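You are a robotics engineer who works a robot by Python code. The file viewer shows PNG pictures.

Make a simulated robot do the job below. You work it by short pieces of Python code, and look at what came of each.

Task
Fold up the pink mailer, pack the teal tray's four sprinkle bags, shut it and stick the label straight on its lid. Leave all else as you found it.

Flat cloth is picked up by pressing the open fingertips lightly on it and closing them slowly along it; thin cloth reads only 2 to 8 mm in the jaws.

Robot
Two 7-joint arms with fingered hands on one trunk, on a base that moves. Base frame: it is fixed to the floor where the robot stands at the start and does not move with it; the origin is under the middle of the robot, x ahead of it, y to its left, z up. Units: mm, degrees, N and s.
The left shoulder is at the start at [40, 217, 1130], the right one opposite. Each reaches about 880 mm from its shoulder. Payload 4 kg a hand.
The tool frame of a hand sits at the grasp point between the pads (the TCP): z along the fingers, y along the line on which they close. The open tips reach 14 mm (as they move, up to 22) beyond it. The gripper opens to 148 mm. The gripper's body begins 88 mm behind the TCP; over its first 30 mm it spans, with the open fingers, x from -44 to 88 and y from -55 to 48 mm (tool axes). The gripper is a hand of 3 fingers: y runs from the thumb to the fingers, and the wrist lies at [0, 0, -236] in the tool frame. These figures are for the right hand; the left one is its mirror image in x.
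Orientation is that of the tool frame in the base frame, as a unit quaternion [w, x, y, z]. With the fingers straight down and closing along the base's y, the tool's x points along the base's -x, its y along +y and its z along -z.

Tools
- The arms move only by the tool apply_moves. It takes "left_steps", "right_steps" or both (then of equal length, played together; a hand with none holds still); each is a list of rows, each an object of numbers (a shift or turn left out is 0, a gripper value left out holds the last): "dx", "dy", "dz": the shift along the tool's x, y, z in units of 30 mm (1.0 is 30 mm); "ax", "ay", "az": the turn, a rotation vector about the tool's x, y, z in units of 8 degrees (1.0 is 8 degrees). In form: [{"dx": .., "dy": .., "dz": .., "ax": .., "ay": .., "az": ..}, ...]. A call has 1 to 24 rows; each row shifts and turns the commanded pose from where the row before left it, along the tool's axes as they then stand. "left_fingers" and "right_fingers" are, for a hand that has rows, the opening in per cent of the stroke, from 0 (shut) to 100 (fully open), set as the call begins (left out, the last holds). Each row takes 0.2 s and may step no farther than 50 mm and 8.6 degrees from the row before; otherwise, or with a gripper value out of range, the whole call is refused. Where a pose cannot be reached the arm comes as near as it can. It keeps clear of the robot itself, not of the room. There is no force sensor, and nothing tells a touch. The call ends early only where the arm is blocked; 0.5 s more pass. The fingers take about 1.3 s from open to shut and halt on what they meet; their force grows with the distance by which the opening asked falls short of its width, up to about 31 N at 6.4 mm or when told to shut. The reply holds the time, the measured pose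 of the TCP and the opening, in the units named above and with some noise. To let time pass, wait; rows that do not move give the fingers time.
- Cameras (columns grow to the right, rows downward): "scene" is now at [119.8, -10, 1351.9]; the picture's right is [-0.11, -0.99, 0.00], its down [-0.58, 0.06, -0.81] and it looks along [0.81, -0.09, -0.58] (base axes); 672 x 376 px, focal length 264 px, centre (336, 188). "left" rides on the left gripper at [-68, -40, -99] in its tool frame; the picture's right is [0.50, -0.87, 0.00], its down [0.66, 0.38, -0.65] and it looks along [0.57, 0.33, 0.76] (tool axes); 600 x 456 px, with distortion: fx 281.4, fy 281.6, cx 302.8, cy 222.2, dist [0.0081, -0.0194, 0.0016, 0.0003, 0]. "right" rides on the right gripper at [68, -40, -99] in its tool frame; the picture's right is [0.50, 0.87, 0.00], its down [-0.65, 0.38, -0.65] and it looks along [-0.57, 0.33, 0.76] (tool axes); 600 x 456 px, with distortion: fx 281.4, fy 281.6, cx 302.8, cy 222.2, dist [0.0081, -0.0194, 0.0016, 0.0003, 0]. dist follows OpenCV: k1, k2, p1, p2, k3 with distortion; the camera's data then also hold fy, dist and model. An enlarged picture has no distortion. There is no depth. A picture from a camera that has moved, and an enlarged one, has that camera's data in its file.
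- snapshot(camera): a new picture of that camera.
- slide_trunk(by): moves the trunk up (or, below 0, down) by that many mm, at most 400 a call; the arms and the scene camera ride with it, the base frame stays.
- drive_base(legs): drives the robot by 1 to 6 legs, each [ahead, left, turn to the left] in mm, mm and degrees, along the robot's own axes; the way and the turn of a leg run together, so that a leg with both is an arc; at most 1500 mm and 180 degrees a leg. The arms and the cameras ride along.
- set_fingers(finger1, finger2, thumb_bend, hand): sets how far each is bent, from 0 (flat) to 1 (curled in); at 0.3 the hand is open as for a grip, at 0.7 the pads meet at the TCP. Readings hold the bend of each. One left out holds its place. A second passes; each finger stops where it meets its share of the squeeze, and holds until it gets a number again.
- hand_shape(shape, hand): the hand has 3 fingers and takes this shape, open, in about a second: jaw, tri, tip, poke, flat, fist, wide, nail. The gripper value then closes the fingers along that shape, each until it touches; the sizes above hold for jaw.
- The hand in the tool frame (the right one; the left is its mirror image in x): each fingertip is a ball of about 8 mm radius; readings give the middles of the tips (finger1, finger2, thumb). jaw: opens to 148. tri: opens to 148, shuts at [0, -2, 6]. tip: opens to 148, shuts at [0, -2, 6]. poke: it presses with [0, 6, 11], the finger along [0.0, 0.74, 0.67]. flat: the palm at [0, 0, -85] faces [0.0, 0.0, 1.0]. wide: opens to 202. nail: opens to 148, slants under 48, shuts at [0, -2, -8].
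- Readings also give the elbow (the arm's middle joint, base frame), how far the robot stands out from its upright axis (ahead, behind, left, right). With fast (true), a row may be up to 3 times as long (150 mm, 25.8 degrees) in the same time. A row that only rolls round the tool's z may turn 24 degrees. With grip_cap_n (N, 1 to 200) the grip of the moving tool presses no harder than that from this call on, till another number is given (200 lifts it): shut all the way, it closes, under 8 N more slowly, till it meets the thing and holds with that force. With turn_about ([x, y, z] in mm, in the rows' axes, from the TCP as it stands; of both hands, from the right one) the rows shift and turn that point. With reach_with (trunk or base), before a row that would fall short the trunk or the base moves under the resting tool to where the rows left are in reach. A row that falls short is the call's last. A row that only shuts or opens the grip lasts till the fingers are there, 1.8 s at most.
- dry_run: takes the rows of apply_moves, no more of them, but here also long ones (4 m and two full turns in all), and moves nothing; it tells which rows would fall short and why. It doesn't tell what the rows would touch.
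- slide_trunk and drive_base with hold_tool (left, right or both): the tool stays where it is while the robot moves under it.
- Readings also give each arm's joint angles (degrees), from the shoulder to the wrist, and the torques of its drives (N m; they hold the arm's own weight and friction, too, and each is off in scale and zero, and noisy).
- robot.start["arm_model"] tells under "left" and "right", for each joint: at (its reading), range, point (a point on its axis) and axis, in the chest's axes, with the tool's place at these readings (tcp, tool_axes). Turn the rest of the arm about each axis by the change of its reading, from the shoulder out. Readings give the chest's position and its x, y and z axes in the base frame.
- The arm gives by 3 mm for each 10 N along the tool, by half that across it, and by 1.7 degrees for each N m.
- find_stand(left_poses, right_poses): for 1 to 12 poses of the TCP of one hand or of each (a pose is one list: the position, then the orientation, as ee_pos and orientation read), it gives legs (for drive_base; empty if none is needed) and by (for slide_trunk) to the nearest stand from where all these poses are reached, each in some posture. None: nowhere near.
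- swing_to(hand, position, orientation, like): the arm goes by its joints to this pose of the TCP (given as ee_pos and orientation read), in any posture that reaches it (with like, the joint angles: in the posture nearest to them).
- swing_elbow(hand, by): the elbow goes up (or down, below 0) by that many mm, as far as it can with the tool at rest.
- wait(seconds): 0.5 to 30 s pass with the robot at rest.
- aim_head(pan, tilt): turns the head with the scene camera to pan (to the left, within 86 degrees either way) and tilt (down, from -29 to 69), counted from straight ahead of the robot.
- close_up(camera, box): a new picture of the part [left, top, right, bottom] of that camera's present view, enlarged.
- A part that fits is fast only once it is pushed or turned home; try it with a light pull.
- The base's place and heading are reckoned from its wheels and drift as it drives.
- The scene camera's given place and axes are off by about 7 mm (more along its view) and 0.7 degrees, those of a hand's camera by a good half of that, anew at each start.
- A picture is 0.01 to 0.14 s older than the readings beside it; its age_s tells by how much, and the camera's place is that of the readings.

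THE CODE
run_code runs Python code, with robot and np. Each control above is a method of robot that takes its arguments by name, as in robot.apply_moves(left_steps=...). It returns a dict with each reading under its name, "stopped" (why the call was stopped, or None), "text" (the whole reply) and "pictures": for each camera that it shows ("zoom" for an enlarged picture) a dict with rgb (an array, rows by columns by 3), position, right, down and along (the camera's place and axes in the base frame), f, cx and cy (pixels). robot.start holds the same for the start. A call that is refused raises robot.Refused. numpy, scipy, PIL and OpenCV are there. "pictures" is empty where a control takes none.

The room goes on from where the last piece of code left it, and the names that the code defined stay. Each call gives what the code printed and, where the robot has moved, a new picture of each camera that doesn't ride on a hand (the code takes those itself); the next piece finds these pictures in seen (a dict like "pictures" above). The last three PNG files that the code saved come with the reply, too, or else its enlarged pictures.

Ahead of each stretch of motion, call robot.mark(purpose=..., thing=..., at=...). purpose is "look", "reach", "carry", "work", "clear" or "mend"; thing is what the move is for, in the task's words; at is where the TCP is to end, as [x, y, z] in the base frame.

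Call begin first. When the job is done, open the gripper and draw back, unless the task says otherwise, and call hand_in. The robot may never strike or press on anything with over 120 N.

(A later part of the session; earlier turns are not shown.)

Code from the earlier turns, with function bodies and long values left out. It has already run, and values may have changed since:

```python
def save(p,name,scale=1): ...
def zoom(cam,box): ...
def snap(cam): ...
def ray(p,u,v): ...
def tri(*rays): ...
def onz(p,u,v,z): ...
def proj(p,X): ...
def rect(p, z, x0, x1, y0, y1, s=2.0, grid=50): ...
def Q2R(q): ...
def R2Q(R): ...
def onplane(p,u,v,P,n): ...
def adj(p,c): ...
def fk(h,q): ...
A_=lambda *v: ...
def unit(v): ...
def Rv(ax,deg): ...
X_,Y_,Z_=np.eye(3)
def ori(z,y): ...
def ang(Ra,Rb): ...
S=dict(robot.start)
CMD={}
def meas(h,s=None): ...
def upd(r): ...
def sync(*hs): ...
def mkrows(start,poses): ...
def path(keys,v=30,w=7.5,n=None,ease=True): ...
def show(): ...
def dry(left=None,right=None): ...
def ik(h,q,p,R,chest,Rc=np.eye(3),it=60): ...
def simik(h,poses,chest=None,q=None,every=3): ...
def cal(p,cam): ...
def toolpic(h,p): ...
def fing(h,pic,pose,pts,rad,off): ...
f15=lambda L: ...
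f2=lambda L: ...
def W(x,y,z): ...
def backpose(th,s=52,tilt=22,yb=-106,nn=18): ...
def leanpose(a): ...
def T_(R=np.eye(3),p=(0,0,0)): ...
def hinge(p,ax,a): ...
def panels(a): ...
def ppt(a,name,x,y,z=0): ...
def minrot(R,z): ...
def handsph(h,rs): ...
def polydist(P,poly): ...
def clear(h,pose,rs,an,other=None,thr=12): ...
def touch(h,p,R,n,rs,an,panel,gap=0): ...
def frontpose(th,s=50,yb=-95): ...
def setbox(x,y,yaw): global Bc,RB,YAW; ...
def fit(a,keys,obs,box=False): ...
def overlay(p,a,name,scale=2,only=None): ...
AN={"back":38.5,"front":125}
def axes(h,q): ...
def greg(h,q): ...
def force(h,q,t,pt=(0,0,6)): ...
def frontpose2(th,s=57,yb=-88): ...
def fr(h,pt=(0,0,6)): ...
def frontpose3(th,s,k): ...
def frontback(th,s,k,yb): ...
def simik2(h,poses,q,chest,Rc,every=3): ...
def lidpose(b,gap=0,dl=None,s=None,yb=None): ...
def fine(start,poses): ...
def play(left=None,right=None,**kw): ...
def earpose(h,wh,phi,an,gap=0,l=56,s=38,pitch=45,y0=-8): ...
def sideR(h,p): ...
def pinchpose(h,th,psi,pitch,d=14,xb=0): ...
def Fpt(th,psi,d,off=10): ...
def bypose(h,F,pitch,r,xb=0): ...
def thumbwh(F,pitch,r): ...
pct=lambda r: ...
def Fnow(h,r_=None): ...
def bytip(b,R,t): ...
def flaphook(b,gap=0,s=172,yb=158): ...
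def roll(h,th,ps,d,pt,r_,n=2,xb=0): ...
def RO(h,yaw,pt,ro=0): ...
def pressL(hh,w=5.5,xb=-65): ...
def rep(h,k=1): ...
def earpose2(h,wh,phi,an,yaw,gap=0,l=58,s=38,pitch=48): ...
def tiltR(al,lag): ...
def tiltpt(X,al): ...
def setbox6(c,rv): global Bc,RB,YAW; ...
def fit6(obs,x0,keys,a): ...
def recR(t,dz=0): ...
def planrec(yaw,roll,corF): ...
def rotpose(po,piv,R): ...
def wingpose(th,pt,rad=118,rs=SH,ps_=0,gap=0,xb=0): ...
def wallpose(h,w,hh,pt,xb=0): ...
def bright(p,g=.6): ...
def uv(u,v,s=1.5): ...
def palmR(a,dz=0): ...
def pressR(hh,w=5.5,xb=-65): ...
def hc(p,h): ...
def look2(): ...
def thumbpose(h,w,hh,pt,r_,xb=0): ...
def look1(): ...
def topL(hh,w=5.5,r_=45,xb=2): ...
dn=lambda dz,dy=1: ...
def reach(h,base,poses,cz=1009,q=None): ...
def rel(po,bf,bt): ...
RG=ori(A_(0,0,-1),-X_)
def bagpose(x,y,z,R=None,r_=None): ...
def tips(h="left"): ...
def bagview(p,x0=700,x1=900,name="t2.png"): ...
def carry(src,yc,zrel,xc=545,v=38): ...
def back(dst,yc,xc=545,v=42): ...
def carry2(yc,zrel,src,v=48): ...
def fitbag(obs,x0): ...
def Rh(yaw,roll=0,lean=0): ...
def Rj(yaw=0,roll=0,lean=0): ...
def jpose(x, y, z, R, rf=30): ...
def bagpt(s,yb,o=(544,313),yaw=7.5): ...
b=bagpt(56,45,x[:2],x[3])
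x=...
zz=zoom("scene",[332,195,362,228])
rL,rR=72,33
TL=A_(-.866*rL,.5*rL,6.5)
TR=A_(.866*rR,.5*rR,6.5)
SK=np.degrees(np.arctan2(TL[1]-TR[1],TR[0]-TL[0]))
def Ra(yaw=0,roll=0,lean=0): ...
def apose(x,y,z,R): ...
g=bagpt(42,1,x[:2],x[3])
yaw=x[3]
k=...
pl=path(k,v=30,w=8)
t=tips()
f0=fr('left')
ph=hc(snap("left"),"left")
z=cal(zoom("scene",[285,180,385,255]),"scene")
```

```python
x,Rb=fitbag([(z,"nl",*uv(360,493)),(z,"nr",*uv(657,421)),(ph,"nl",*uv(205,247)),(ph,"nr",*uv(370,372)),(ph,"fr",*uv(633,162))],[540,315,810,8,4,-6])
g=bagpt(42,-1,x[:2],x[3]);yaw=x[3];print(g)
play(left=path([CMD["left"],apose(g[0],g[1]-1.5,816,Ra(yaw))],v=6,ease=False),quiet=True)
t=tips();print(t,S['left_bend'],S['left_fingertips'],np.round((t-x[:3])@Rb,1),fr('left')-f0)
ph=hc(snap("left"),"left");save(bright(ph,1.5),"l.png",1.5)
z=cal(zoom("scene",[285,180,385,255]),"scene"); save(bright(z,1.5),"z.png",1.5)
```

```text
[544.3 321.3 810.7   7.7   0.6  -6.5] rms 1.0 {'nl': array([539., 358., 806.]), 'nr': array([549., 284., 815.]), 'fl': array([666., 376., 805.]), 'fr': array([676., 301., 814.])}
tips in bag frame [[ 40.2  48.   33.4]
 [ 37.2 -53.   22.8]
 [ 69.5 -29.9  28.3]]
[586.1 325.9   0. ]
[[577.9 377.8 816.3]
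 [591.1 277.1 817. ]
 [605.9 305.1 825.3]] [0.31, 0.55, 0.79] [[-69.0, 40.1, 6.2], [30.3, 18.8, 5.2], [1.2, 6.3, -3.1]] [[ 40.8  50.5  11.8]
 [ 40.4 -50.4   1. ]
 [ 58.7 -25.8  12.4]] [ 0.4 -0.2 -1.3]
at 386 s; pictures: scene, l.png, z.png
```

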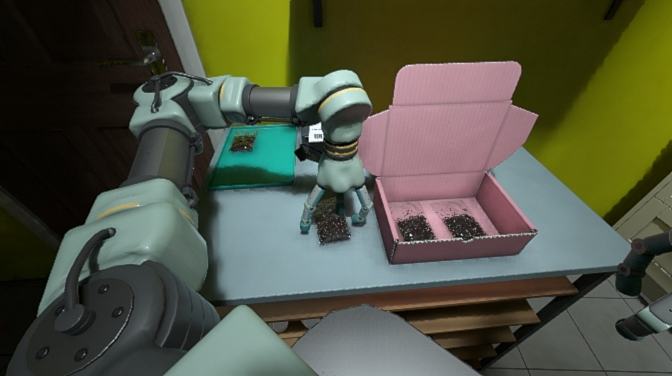

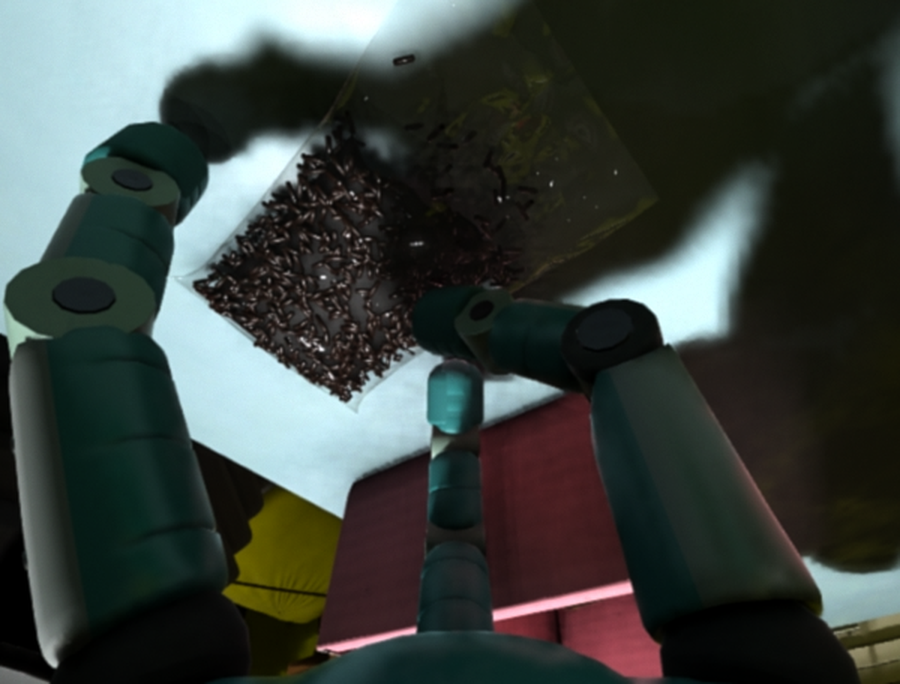

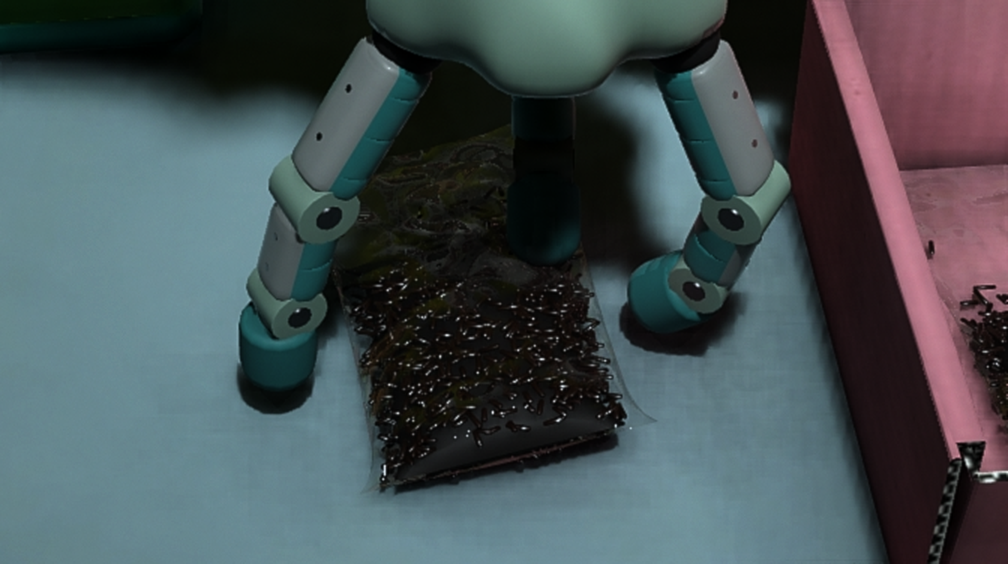

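```python
r=upd(robot.set_fingers(thumb_bend=0.808,hand="left"))
print(S['left_fingertips'])
play(left=path([CMD["left"],apose(g[0],g[1]-0.5,808,Ra(yaw,-0.5))],n=2,ease=False),quiet=True)
t=tips();print(t,S['left_bend'],S['left_fingertips'],fr('left')-f0)
ph=hc(snap("left"),"left");save(bright(ph,1.5),"l.png",1.5)
z=cal(zoom("scene",[285,180,385,255]),"scene"); save(bright(z,1.5),"z.png",1.5)
```

```text
[[-69.0, 40.1, 6.2], [30.3, 18.8, 5.2], [0.0, 11.2, -12.2]]
[[578.6 378.4 808.5]
 [592.1 277.8 810.7]
 [600.9 307.9 831. ]] [0.31, 0.55, 0.83] [[-69.0, 40.1, 6.2], [30.3, 18.8, 5.2], [-0.2, 12.3, -15.4]] [-0.2 -0.2 -0.3]
at 388 s; pictures: scene, l.png, z.png
```

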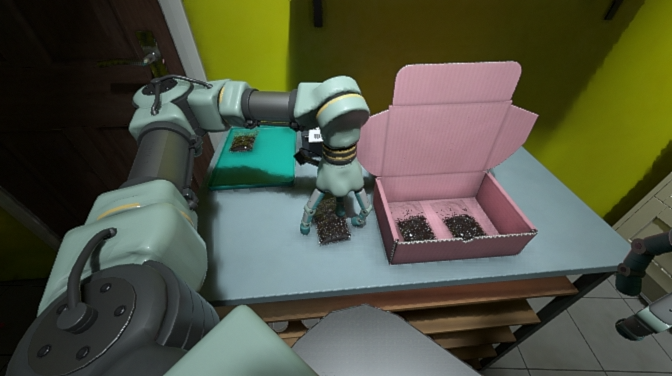

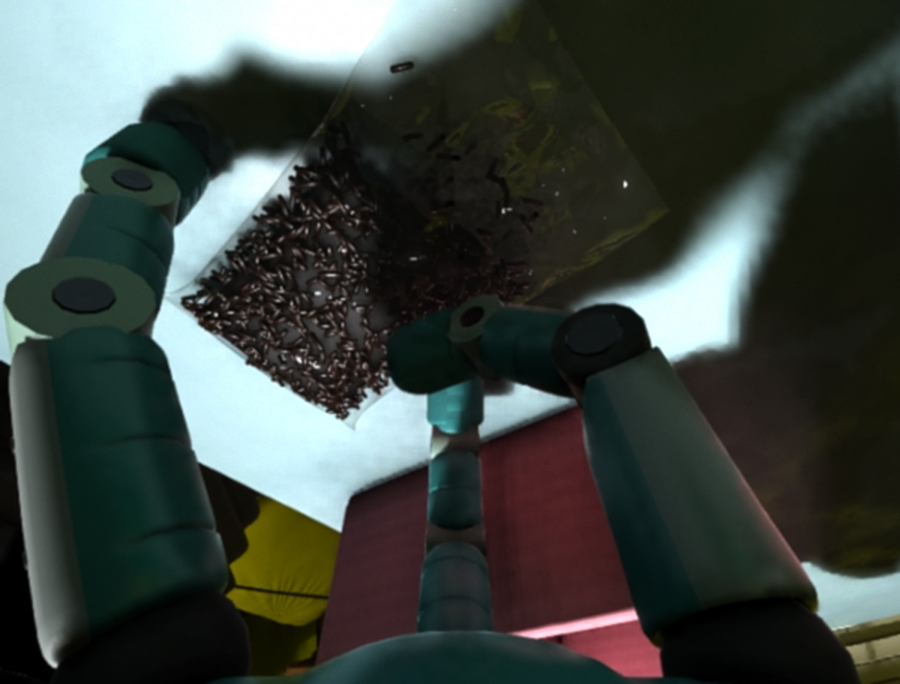

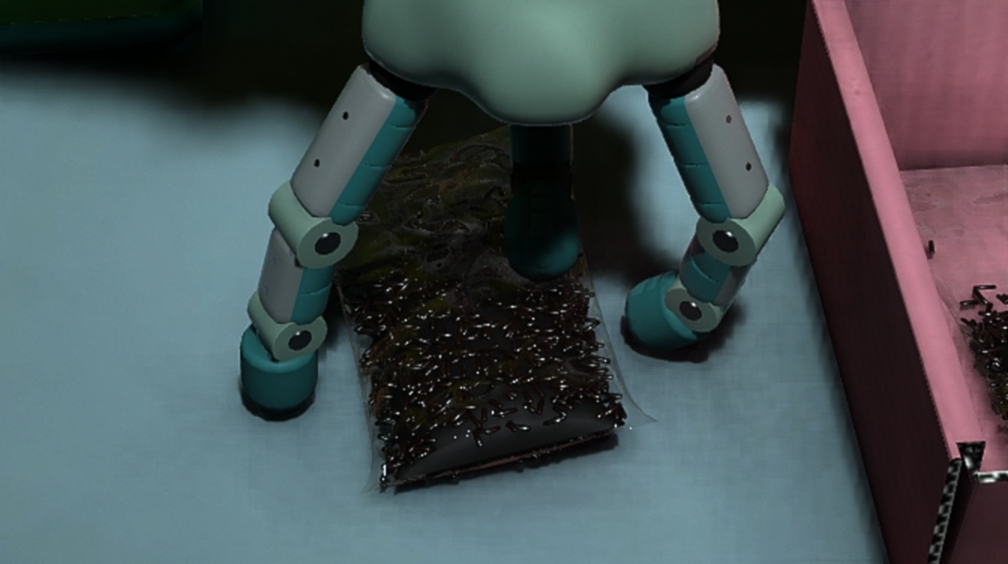

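```python
r=upd(robot.set_fingers(thumb_bend=0.762,hand="left"))
play(left=[apose(g[0],g[1]-0.5,807.6,Ra(yaw,0.4))],quiet=True)
t=tips();print(t,S['left_bend'],S['left_fingertips'],fr('left')-f0)
ph=hc(snap("left"),"left");save(bright(ph,1.5),"l.png",1.5)
z=cal(zoom("scene",[285,180,385,255]),"scene"); save(bright(z,1.5),"z.png",1.5)
```

```text
[[576.3 379.5 808.8]
 [589.8 278.9 809.3]
 [602.7 308.5 824.8]] [0.31, 0.55, 0.78] [[-69.0, 40.1, 6.2], [30.3, 18.8, 5.2], [-0.3, 8.2, -10.1]] [-0.3  0.3 -0.3]
at 390 s; pictures: scene, l.png, z.png
```

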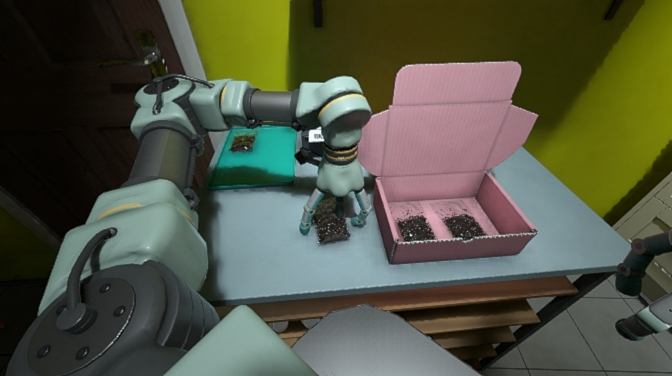

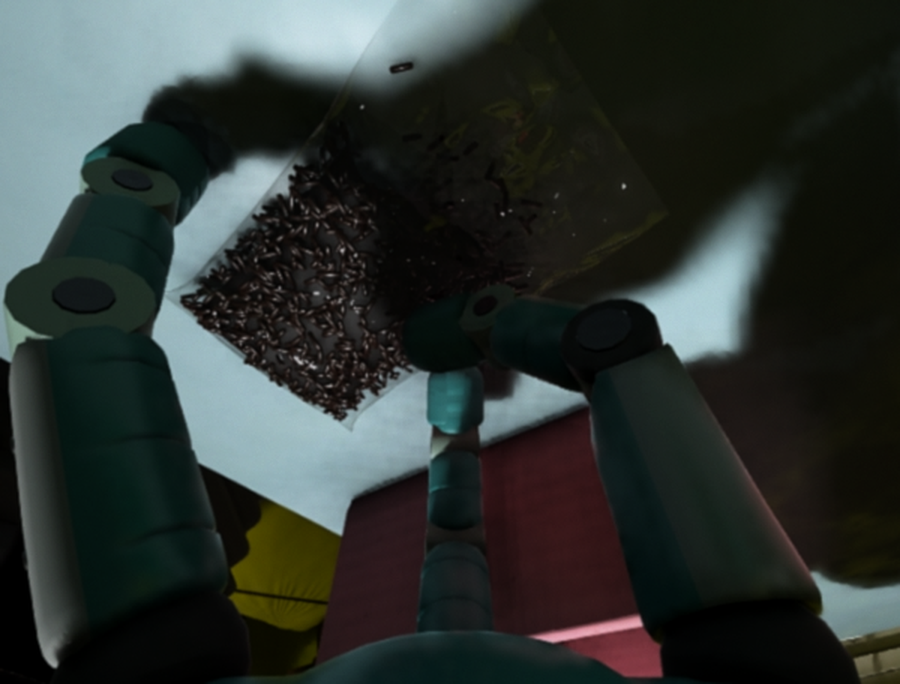

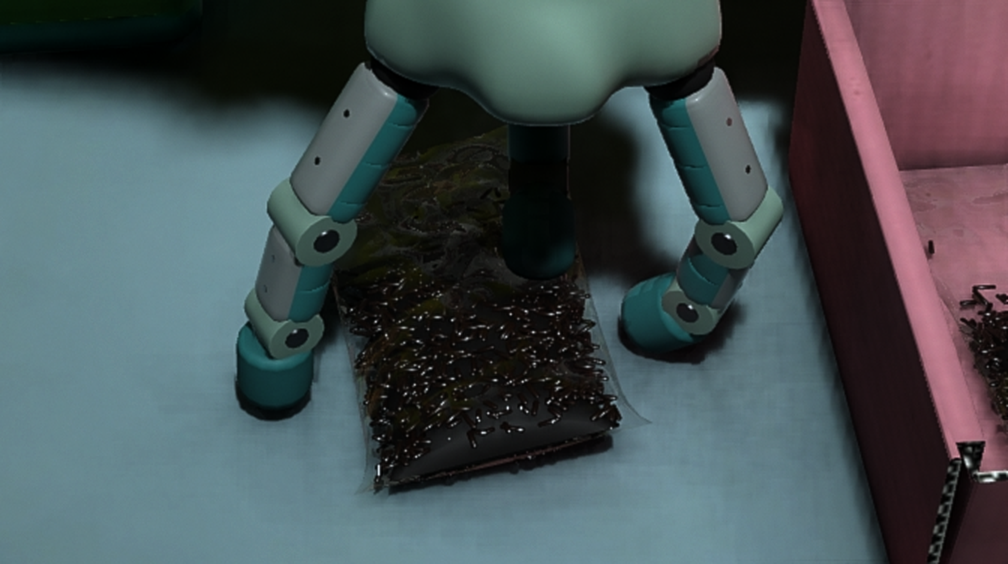

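```python
r=upd(robot.set_fingers(thumb_bend=0.742,hand="left"))
t=tips();print(t,S['left_bend'],S['left_fingertips'],fr('left')-f0)
ph=hc(snap("left"),"left");save(bright(ph,1.5),"l.png",1.5)
z=cal(zoom("scene",[285,180,385,255]),"scene"); save(bright(z,1.5),"z.png",1.5)
```

```text
[[577.2 378.6 810.1]
 [590.7 278.  810.5]
 [610.6 305.8 821. ]] [0.31, 0.55, 0.82] [[-69.0, 40.1, 6.2], [30.3, 18.8, 5.2], [1.0, 1.1, -5.1]] [ 0.8  0.3 -5.6]
at 391 s; pictures: scene, l.png, z.png
```

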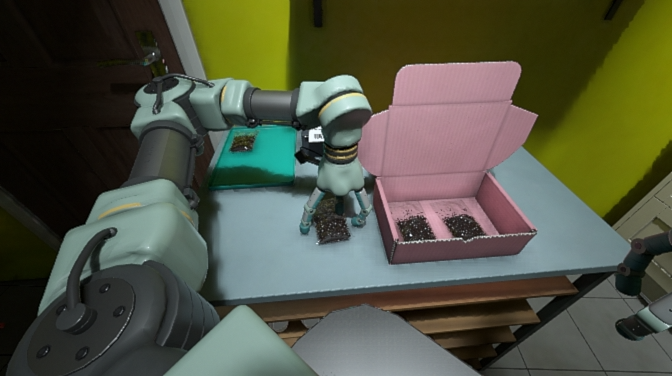

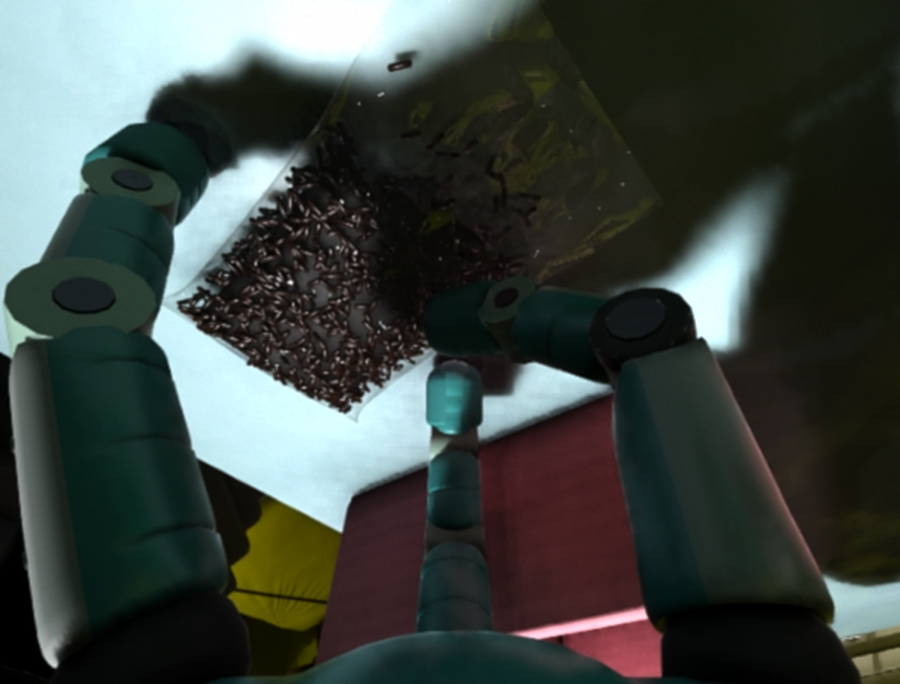

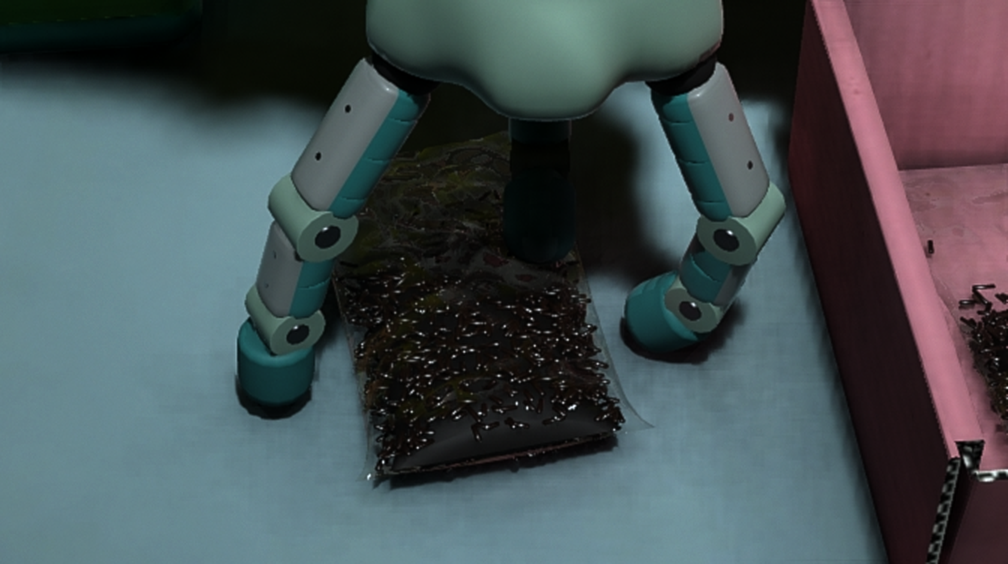

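```python
x,Rb=fitbag([(z,"nl",*uv(357,481)),(z,"nr",*uv(655,427)),(ph,"nl",*uv(160,303)),(ph,"nr",*uv(357,422)),(ph,"fr",*uv(661,201))],[540,315,810,8,4,-6])
for s_ in (42,): print(s_,x[:3]+Rb@A_(s_,37.6,0),x[:3]+Rb@A_(s_,-37.6,0))
```

```text
[543.4 320.9 812.9   7.9   2.6  -0.9] rms 0.79 {'nl': array([538., 358., 812.]), 'nr': array([549., 284., 814.]), 'fl': array([664., 376., 807.]), 'fr': array([675., 301., 808.])}
tips in bag frame [[ 41.5  52.5  -0.1]
 [ 41.  -49.   -1.3]
 [ 64.  -24.5  10.6]]
42 [579.8 363.9 810.4] [590.2 289.5 811.6]
at 391 s; pictures: none, as the robot has not moved
```

```python
play(left=[apose(g[0],g[1]-0.3,806.2,Ra(yaw,0,-4))],quiet=True)
t=tips();print(t,S['left_bend'],S['left_fingertips'],fr('left')-f0)
r=upd(robot.set_fingers(finger1=0.48,finger2=0.60,hand="left"))
t=tips();print(t,np.linalg.norm(t[0]-t[1]),S['left_bend'],S['left_fingertips'],fr('left')-f0)
ph=hc(snap("left"),"left");save(bright(ph,1.5),"l.png",1.5)
z=cal(zoom("scene",[285,180,385,255]),"scene"); save(bright(z,1.5),"z.png",1.5)
```

```text
[[577.  379.9 810.1]
 [590.5 279.2 811.2]
 [599.1 309.2 822. ]] [0.31, 0.55, 0.9] [[-69.0, 40.1, 6.2], [30.3, 18.8, 5.2], [-0.4, 11.9, -4.8]] [ 0.2 -0.  -8.1]
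[[581.7 374.1 807.8]
 [595.7 283.5 810.1]
 [605.7 308.4 820.9]] 91.65833295451104 [0.35, 0.59, 0.82] [[-64.0, 35.2, 8.6], [25.2, 14.2, 6.7], [-0.5, 5.5, -3.3]] [-0.7 -0.3 -8. ]
at 394 s; pictures: scene, l.png, z.png
```

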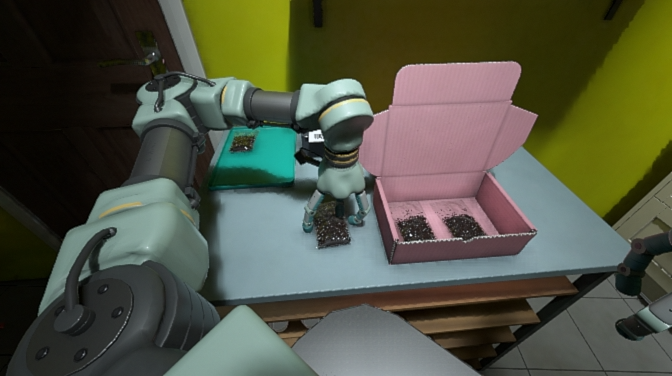

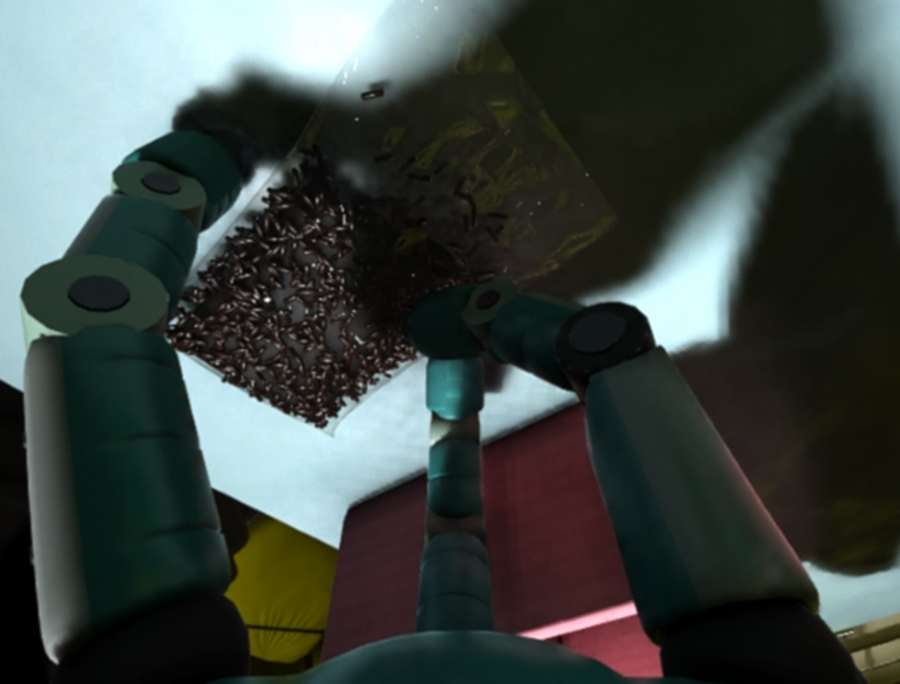

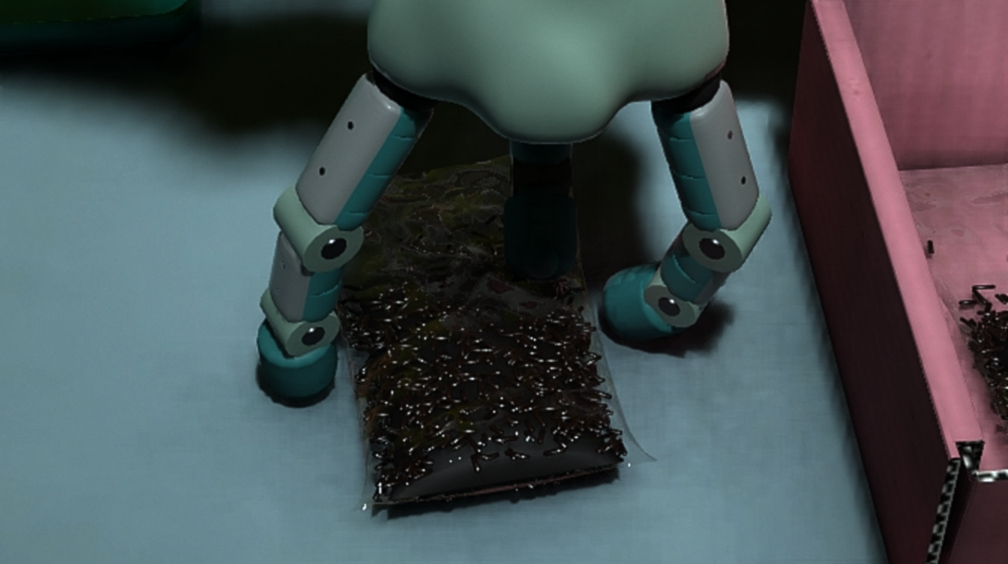

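```python
r=upd(robot.set_fingers(thumb_bend=0.81,hand="left"))
t=tips();print(t,np.linalg.norm(t[0]-t[1]),S['left_bend'],S['left_fingertips'],fr('left')-f0)
z=cal(zoom("scene",[285,180,385,255]),"scene"); save(bright(z,1.5),"z.png",1.5)
ph=hc(snap("left"),"left");save(bright(ph,1.5),"l.png",1.5)
RA=Ra(0,0,-12)
k=[CMD["left"],apose(576,328,870,Ra(5,0,-7)),apose(556,295,917,RA),apose(555,125,914,RA),apose(561,77,875,RA),apose(563,74,834,RA)]
pl=path(k,v=42);print(len(pl));_=dry(pl,None)
for po in pl: print(np.round(po[0]+po[1]@(TL+TR)/2),clear("left",po,(73,29,5),AN,thr=18))
```

```text
[[581.7 368.6 808.7]
 [596.3 280.9 811.8]
 [600.2 310.1 825.4]] 88.9595975710322 [0.38, 0.58, 0.82] [[-56.8, 32.8, 8.8], [29.4, 11.2, 4.7], [-0.4, 8.8, -8.0]] [ 3.6 -1.8 -7.2]
11
every row is in reach
left fingertips at the last pose, as now bent (base frame): [[566.0, 116.0, 833.0], [569.0, 28.0, 837.0], [574.0, 55.0, 852.0]]
[584. 327. 827.] table:18(f2T)
[577. 328. 865.] 
[563. 315. 903.] 
[556. 287. 917.] 
[555. 250. 917.] 
[555. 206. 916.] 
[555. 162. 915.] 
[555. 123. 914.] 
[559.  86. 891.] 
[562.  75. 856.] 
[563.  74. 834.] iR:13(f2K)
at 395 s; pictures: scene, z.png, l.png
```

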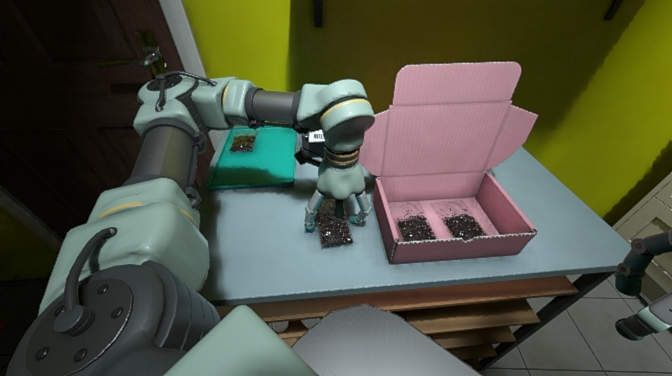

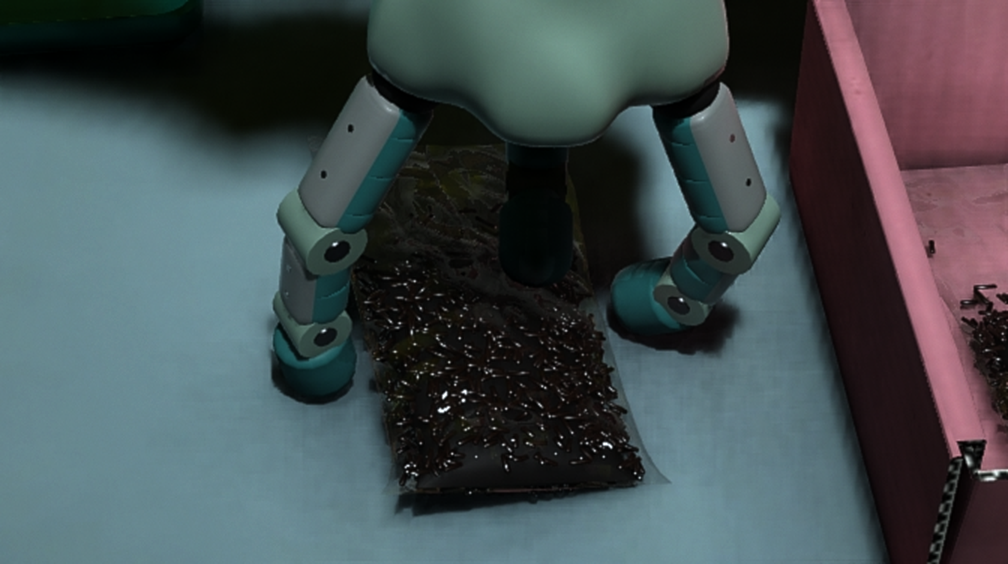

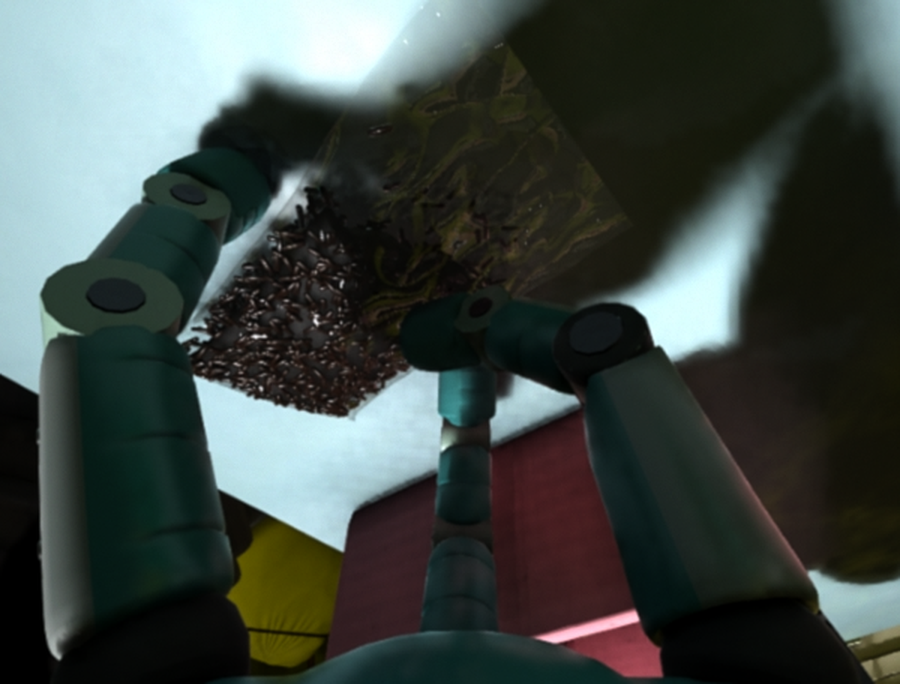

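```python
play(left=[apose(g[0],g[1]-0.3,813,Ra(yaw,0,-4))],quiet=True)
r=upd(robot.set_fingers(finger1=0.30,finger2=0.45,thumb_bend=0.97,hand="left"))
t=tips();print(t,S['left_bend'],S['left_fingertips'],fr('left')-f0)
z=cal(zoom("scene",[285,180,385,255]),"scene"); save(bright(z,1.5),"z.png",1.5)
ph=hc(snap("left"),"left");save(bright(ph,1.5),"l.png",1.5)
```

```text
[[576.1 380.9 812.7]
 [579.4 262.5 813.5]
 [582.4 308.7 851.5]] [0.3, 0.45, 1.0] [[-70.7, 40.2, 7.2], [47.1, 27.4, 5.8], [0.3, 25.5, -31.5]] [ 0.1 -0.7  0. ]
at 397 s; pictures: scene, z.png, l.png
```

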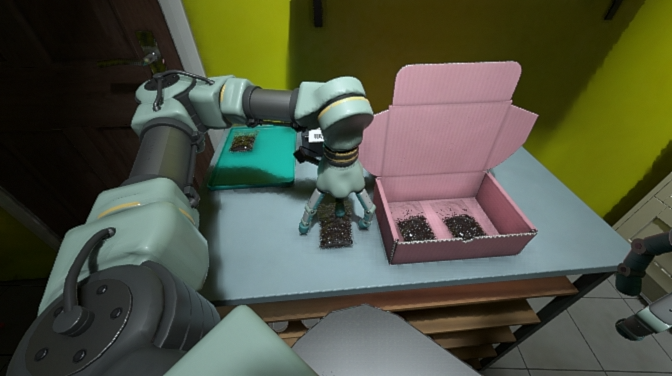

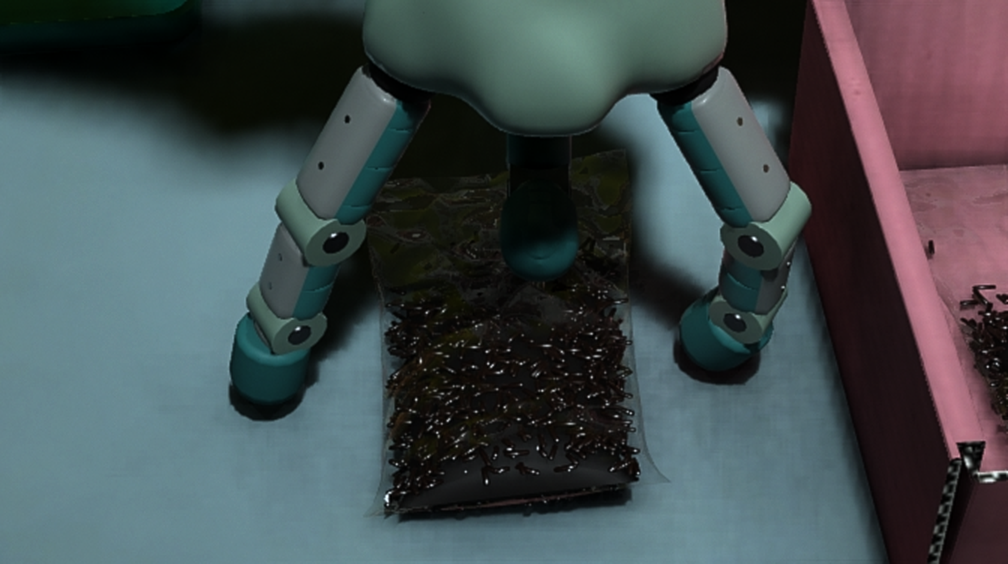

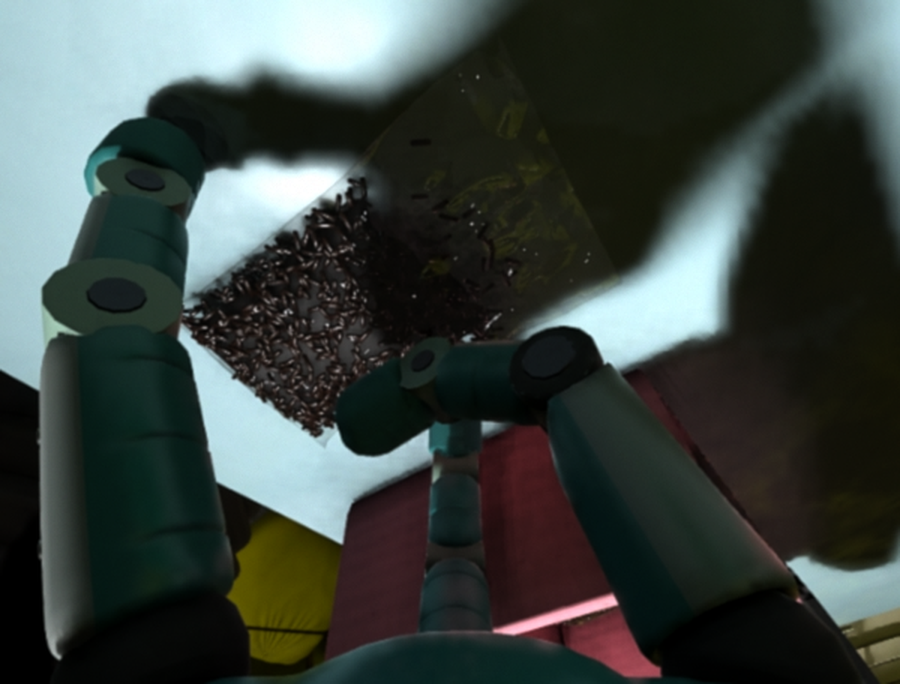

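```python
x,Rb=fitbag([(z,"nl",*uv(366,516)),(z,"nr",*uv(671,482)),(z,"fl",*uv(368,184)),(z,"fr",*uv(626,148)),(ph,"nr",*uv(326,448)),(ph,"fl",*uv(492,40)),(ph,"fr",*uv(621,279))],[530,315,810,-2,4,-6])
yaw=x[3];g=bagpt(47,-3,x[:2],yaw);print(g)
play(left=path([CMD["left"],bagpose(g[0]-1,g[1]-1.5,811,Rh(yaw))],n=2,ease=False),quiet=True)
r=upd(robot.set_fingers(finger1=0.465,hand="left"))
t=tips();print(t,S['left_bend'],np.round((t-x[:3])@Rb,1),fr('left')-f0)
z=cal(zoom("scene",[285,180,385,255]),"scene"); save(bright(z,1.5),"z.png",1.5)
```

```text
[529.4 319.4 812.6  -1.    3.9  -6.8] rms 0.84 {'nl': array([530., 357., 808.]), 'nr': array([529., 282., 817.]), 'fl': array([657., 355., 799.]), 'fr': array([656., 279., 808.])}
tips in bag frame [[ 45.5  61.5  10.6]
 [ 50.8 -56.2  -2.3]
 [ 50.4 -14.8  40.9]]
[576.4 315.6   0. ]
[[572.  366.8 809.9]
 [573.8 268.8 811.8]
 [576.7 315.5 855.7]] [0.42, 0.45, 0.98] [[ 41.9  47.8   5.8]
 [ 45.2 -49.7  -3.7]
 [ 44.3  -8.6  45.6]] [-0.2 -0.5 -0.1]
at 400 s; pictures: scene, z.png
```

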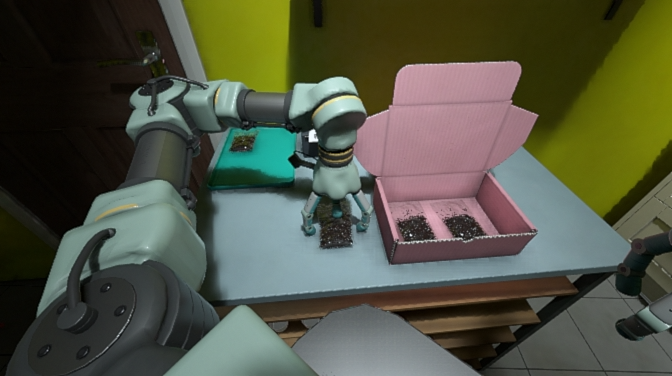

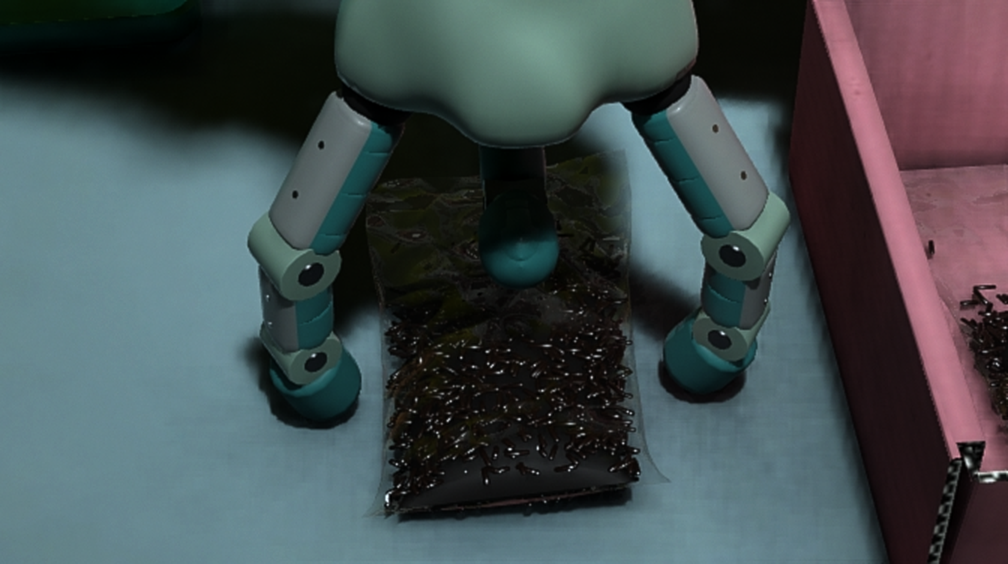

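```python
play(left=[bagpose(g[0]-1,g[1]-0.5,811.6,Rh(yaw,2.5))],quiet=True)
print(tips(),S['left_bend'])
r=upd(robot.set_fingers(finger1=0.56,finger2=0.57,hand="left"))
t=tips();print(t,np.linalg.norm(t[0]-t[1]),S['left_bend'],fr('left')-f0)
z=cal(zoom("scene",[285,180,385,255]),"scene"); save(bright(z,1.5),"z.png",1.5)
ph=hc(snap("left"),"left");save(bright(ph,1.5),"l.png",1.5)
```

```text
[[575.2 364.2 813. ]
 [573.7 270.7 809.3]
 [575.8 315.6 850. ]] [0.46, 0.45, 1.0]
[[586.3 345.3 817. ]
 [584.5 288.4 813.4]
 [575.2 315.1 853.9]] 57.010262234092515 [0.56, 0.57, 0.97] [ 1.3 -1.6 -5.6]
at 402 s; pictures: scene, z.png, l.png
```

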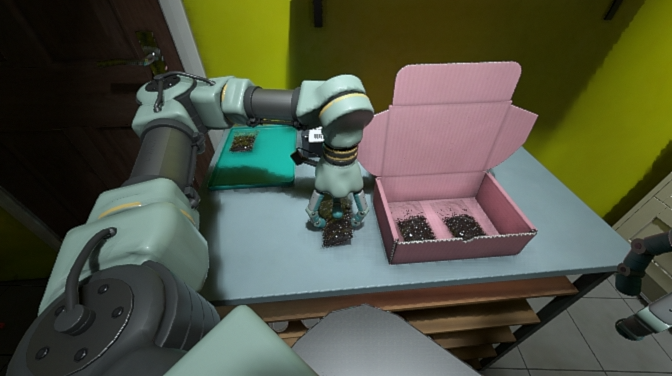

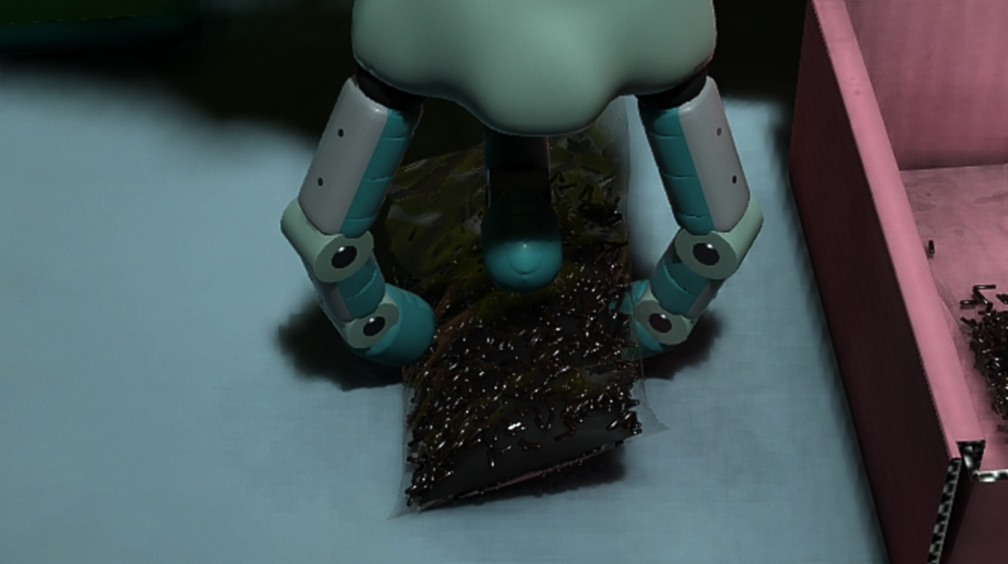

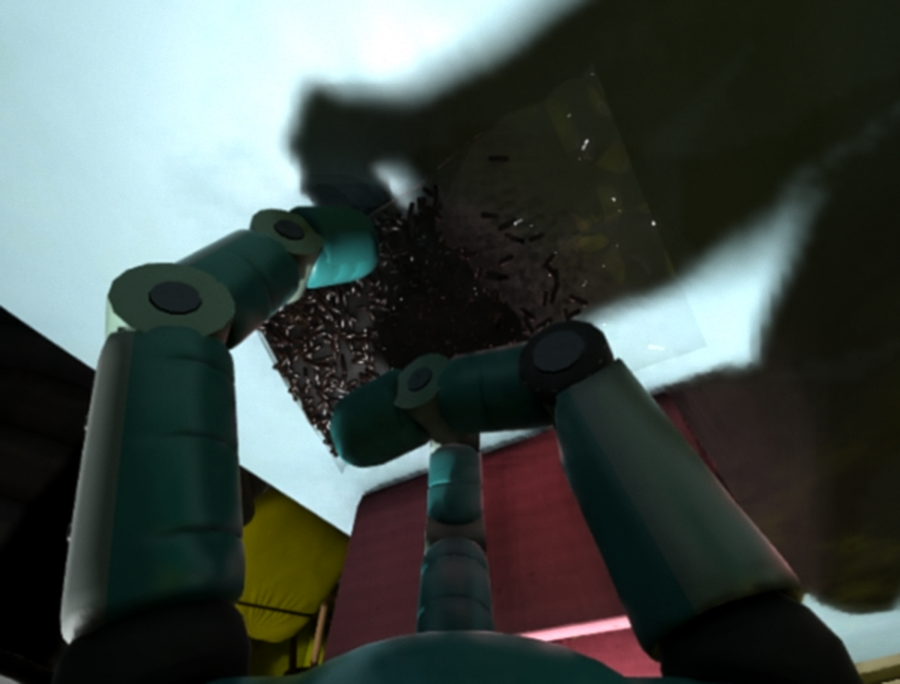

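```python
x,Rb=fitbag([(z,"nl",*uv(387,517)),(z,"nr",*uv(668,428)),(ph,"nr",*uv(340,473)),(ph,"fl",*uv(590,62)),(ph,"fr",*uv(707,346))],[530,315,815,-2,0,-20])
```

```text
[532.3 317.8 819.3   0.3  -1.5 -22.5] rms 0.39 {'nl': array([533., 352., 805.]), 'nr': array([532., 283., 834.]), 'fl': array([660., 353., 808.]), 'fr': array([660., 283., 837.])}
tips in bag frame [[ 54.   26.6   7. ]
 [ 51.8 -24.6 -18. ]
 [ 43.8 -15.5  29.8]]
at 402 s; pictures: none, as the robot has not moved
```

```python
play(left=[bagpose(g[0]-3,g[1]-0.5,819,Rh(yaw,2.5))],quiet=True)
print(tips(),S['left_bend'])
r=upd(robot.set_fingers(finger1=0.615,finger2=0.615,hand="left"))
t=tips();print(t,np.linalg.norm(t[0]-t[1]),S['left_bend'],fr('left')-f0)
z=cal(zoom("scene",[285,180,385,255]),"scene"); save(bright(z,1.5),"z.png",1.5)
ph=hc(snap("left"),"left");save(bright(ph,1.5),"l.png",1.5)
```

```text
[[585.5 350.  821.2]
 [585.7 283.9 818.2]
 [573.4 314.3 858.8]] [0.54, 0.56, 0.97]
[[585.6 345.7 823.7]
 [585.6 286.1 820.2]
 [573.9 314.9 862.5]] 59.71942732478272 [0.56, 0.56, 0.98] [ 0.2 -1.9 -7.1]
at 404 s; pictures: scene, z.png, l.png
```

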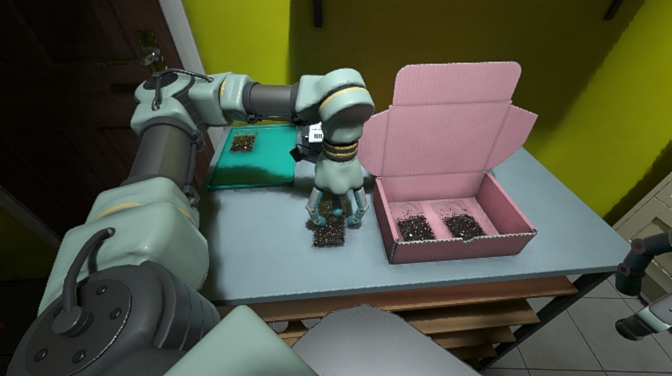

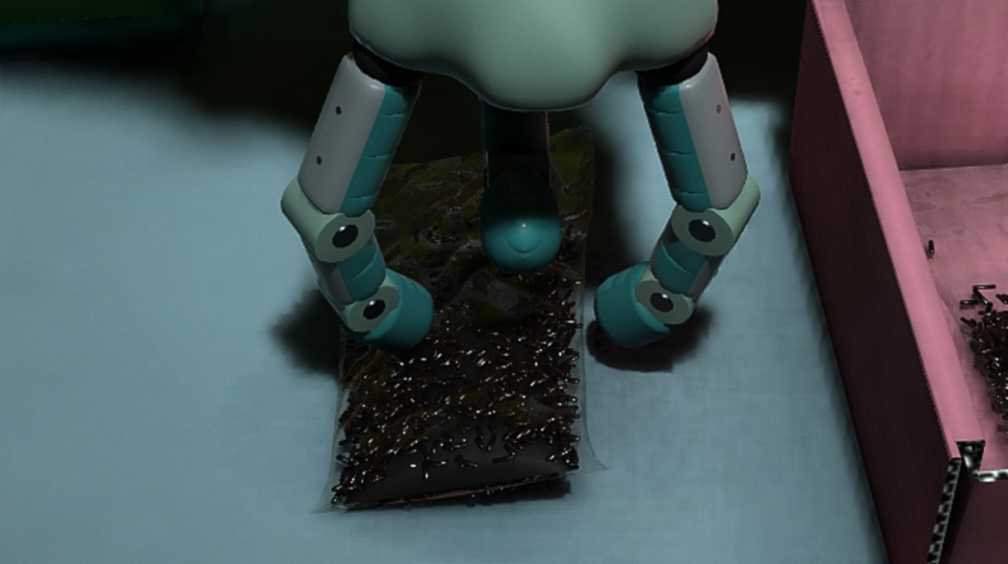

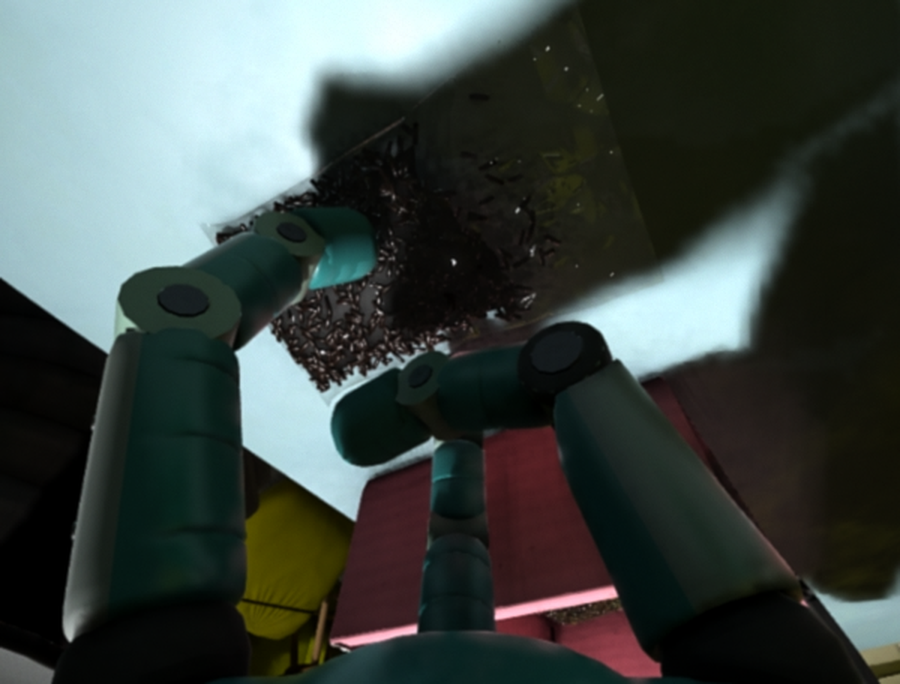

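```python
x,Rb=fitbag([(z,"nl",*uv(312,515)),(z,"nr",*uv(608,469)),(z,"fr",*uv(594,126)),(ph,"nl",*uv(200,225)),(ph,"nr",*uv(329,407)),(ph,"fr",*uv(662,280))],[530,330,812,-2,4,-7])
RT=Rv(Z_,-60)@RG
def Rt(yaw=0,roll=0,lean=0): return Rv(Z_,yaw)@Rv(X_,roll)@Rv(Y_,lean)@RT
PT=RT.T@A_(26,0,-6.5)      # midpoint of finger1 and thumb tips, tool frame
def tpose(x,y,z,R): return A_(x,y,z)-R@PT,R
print(PT)
yaw=x[3];g=bagpt(54,-1,x[:2],yaw);print(g)
k=[bagpose(572,318,842,Rh(-8,1)),tpose(g[0],g[1]+4,846,Rt(yaw+25)),tpose(g[0],g[1],838,Rt(yaw))]
pl0=path([CMD["left"],k[0]],v=25,ease=False);pl=path(k,v=30,w=8);print(len(pl0),len(pl))
print([clear("left",po,(63,63,63),AN,thr=14) for po in pl])
k2=[tpose(g[0],g[1],810,Rt(yaw)),tpose(560,300,925,Rt()),tpose(560,120,925,Rt()),tpose(570,70,848,Rt()),tpose(560,300,925,Rt()),tpose(925,560,814,Rt())]
_=dry(pl0+pl[::2]+k2,None)
for po in k2[:4]: print(np.round(po[0]),clear("left",po,(48,26,48),AN,thr=25))
```

```text
[533.4 334.9 811.8  -4.7   1.6 -13.5] rms 0.81 {'nl': array([536., 371., 803.]), 'nr': array([531., 299., 821.]), 'fl': array([663., 361., 800.]), 'fr': array([658., 288., 817.])}
tips in bag frame [[ 50.7  11.5  16.4]
 [ 55.8 -45.5  -0.7]
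 [ 40.6 -28.2  46.5]]
[-22.5 -13.    6.5]
[587.2 329.5   0. ]
1 9
['', '', '', '', '', '', '', '', '']
every row is in reach
left fingertips at the last pose, as now bent (base frame): [[917.0, 590.0, 814.0], [867.0, 559.0, 813.0], [887.0, 584.0, 854.0]]
[561. 332. 816.] table:0(f1T)
[534. 300. 932.] 
[534. 120. 932.] 
[544.  70. 854.] front:6(f2m) lid:16(cam) iR:24(thm)
at 404 s; pictures: scene
```

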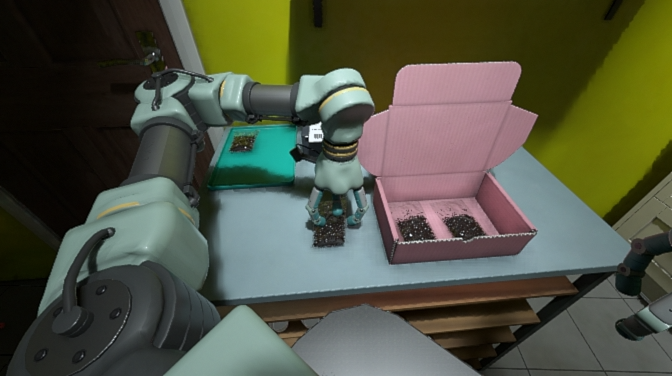

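```python
robot.mark(purpose="mend",thing="third sprinkle bag, rock it up and take it under its edges",at=[561,332,816])
play(left=pl0,quiet=True)
play(left=pl,lf=pct(63),quiet=True)
r=upd(robot.set_fingers(finger2=0.60,hand="left"))
t=tips();print(t,S['left_bend'],S['left_fingertips'],S['left_joint angles']);f0=fr('left');print(f0)
z=cal(zoom("scene",[285,180,385,255]),"scene"); save(bright(z,1.5),"z.png",1.5)
ph=hc(snap("left"),"left");save(bright(ph,1.5),"l.png",1.5)
```

```text
[[596.8 382.7 838.1]
 [534.4 334.  838.8]
 [588.9 273.9 838. ]] [0.41, 0.59, 0.42] [[-53.6, 31.5, 5.8], [23.6, 14.1, 5.3], [0.0, -63.5, 6.0]] [105.6, 62.9, -91.9, 136.6, -113.9, 113.6, 14.2]
[ 0.9  0.2 -1. ]
at 408 s; pictures: scene, z.png, l.png
```

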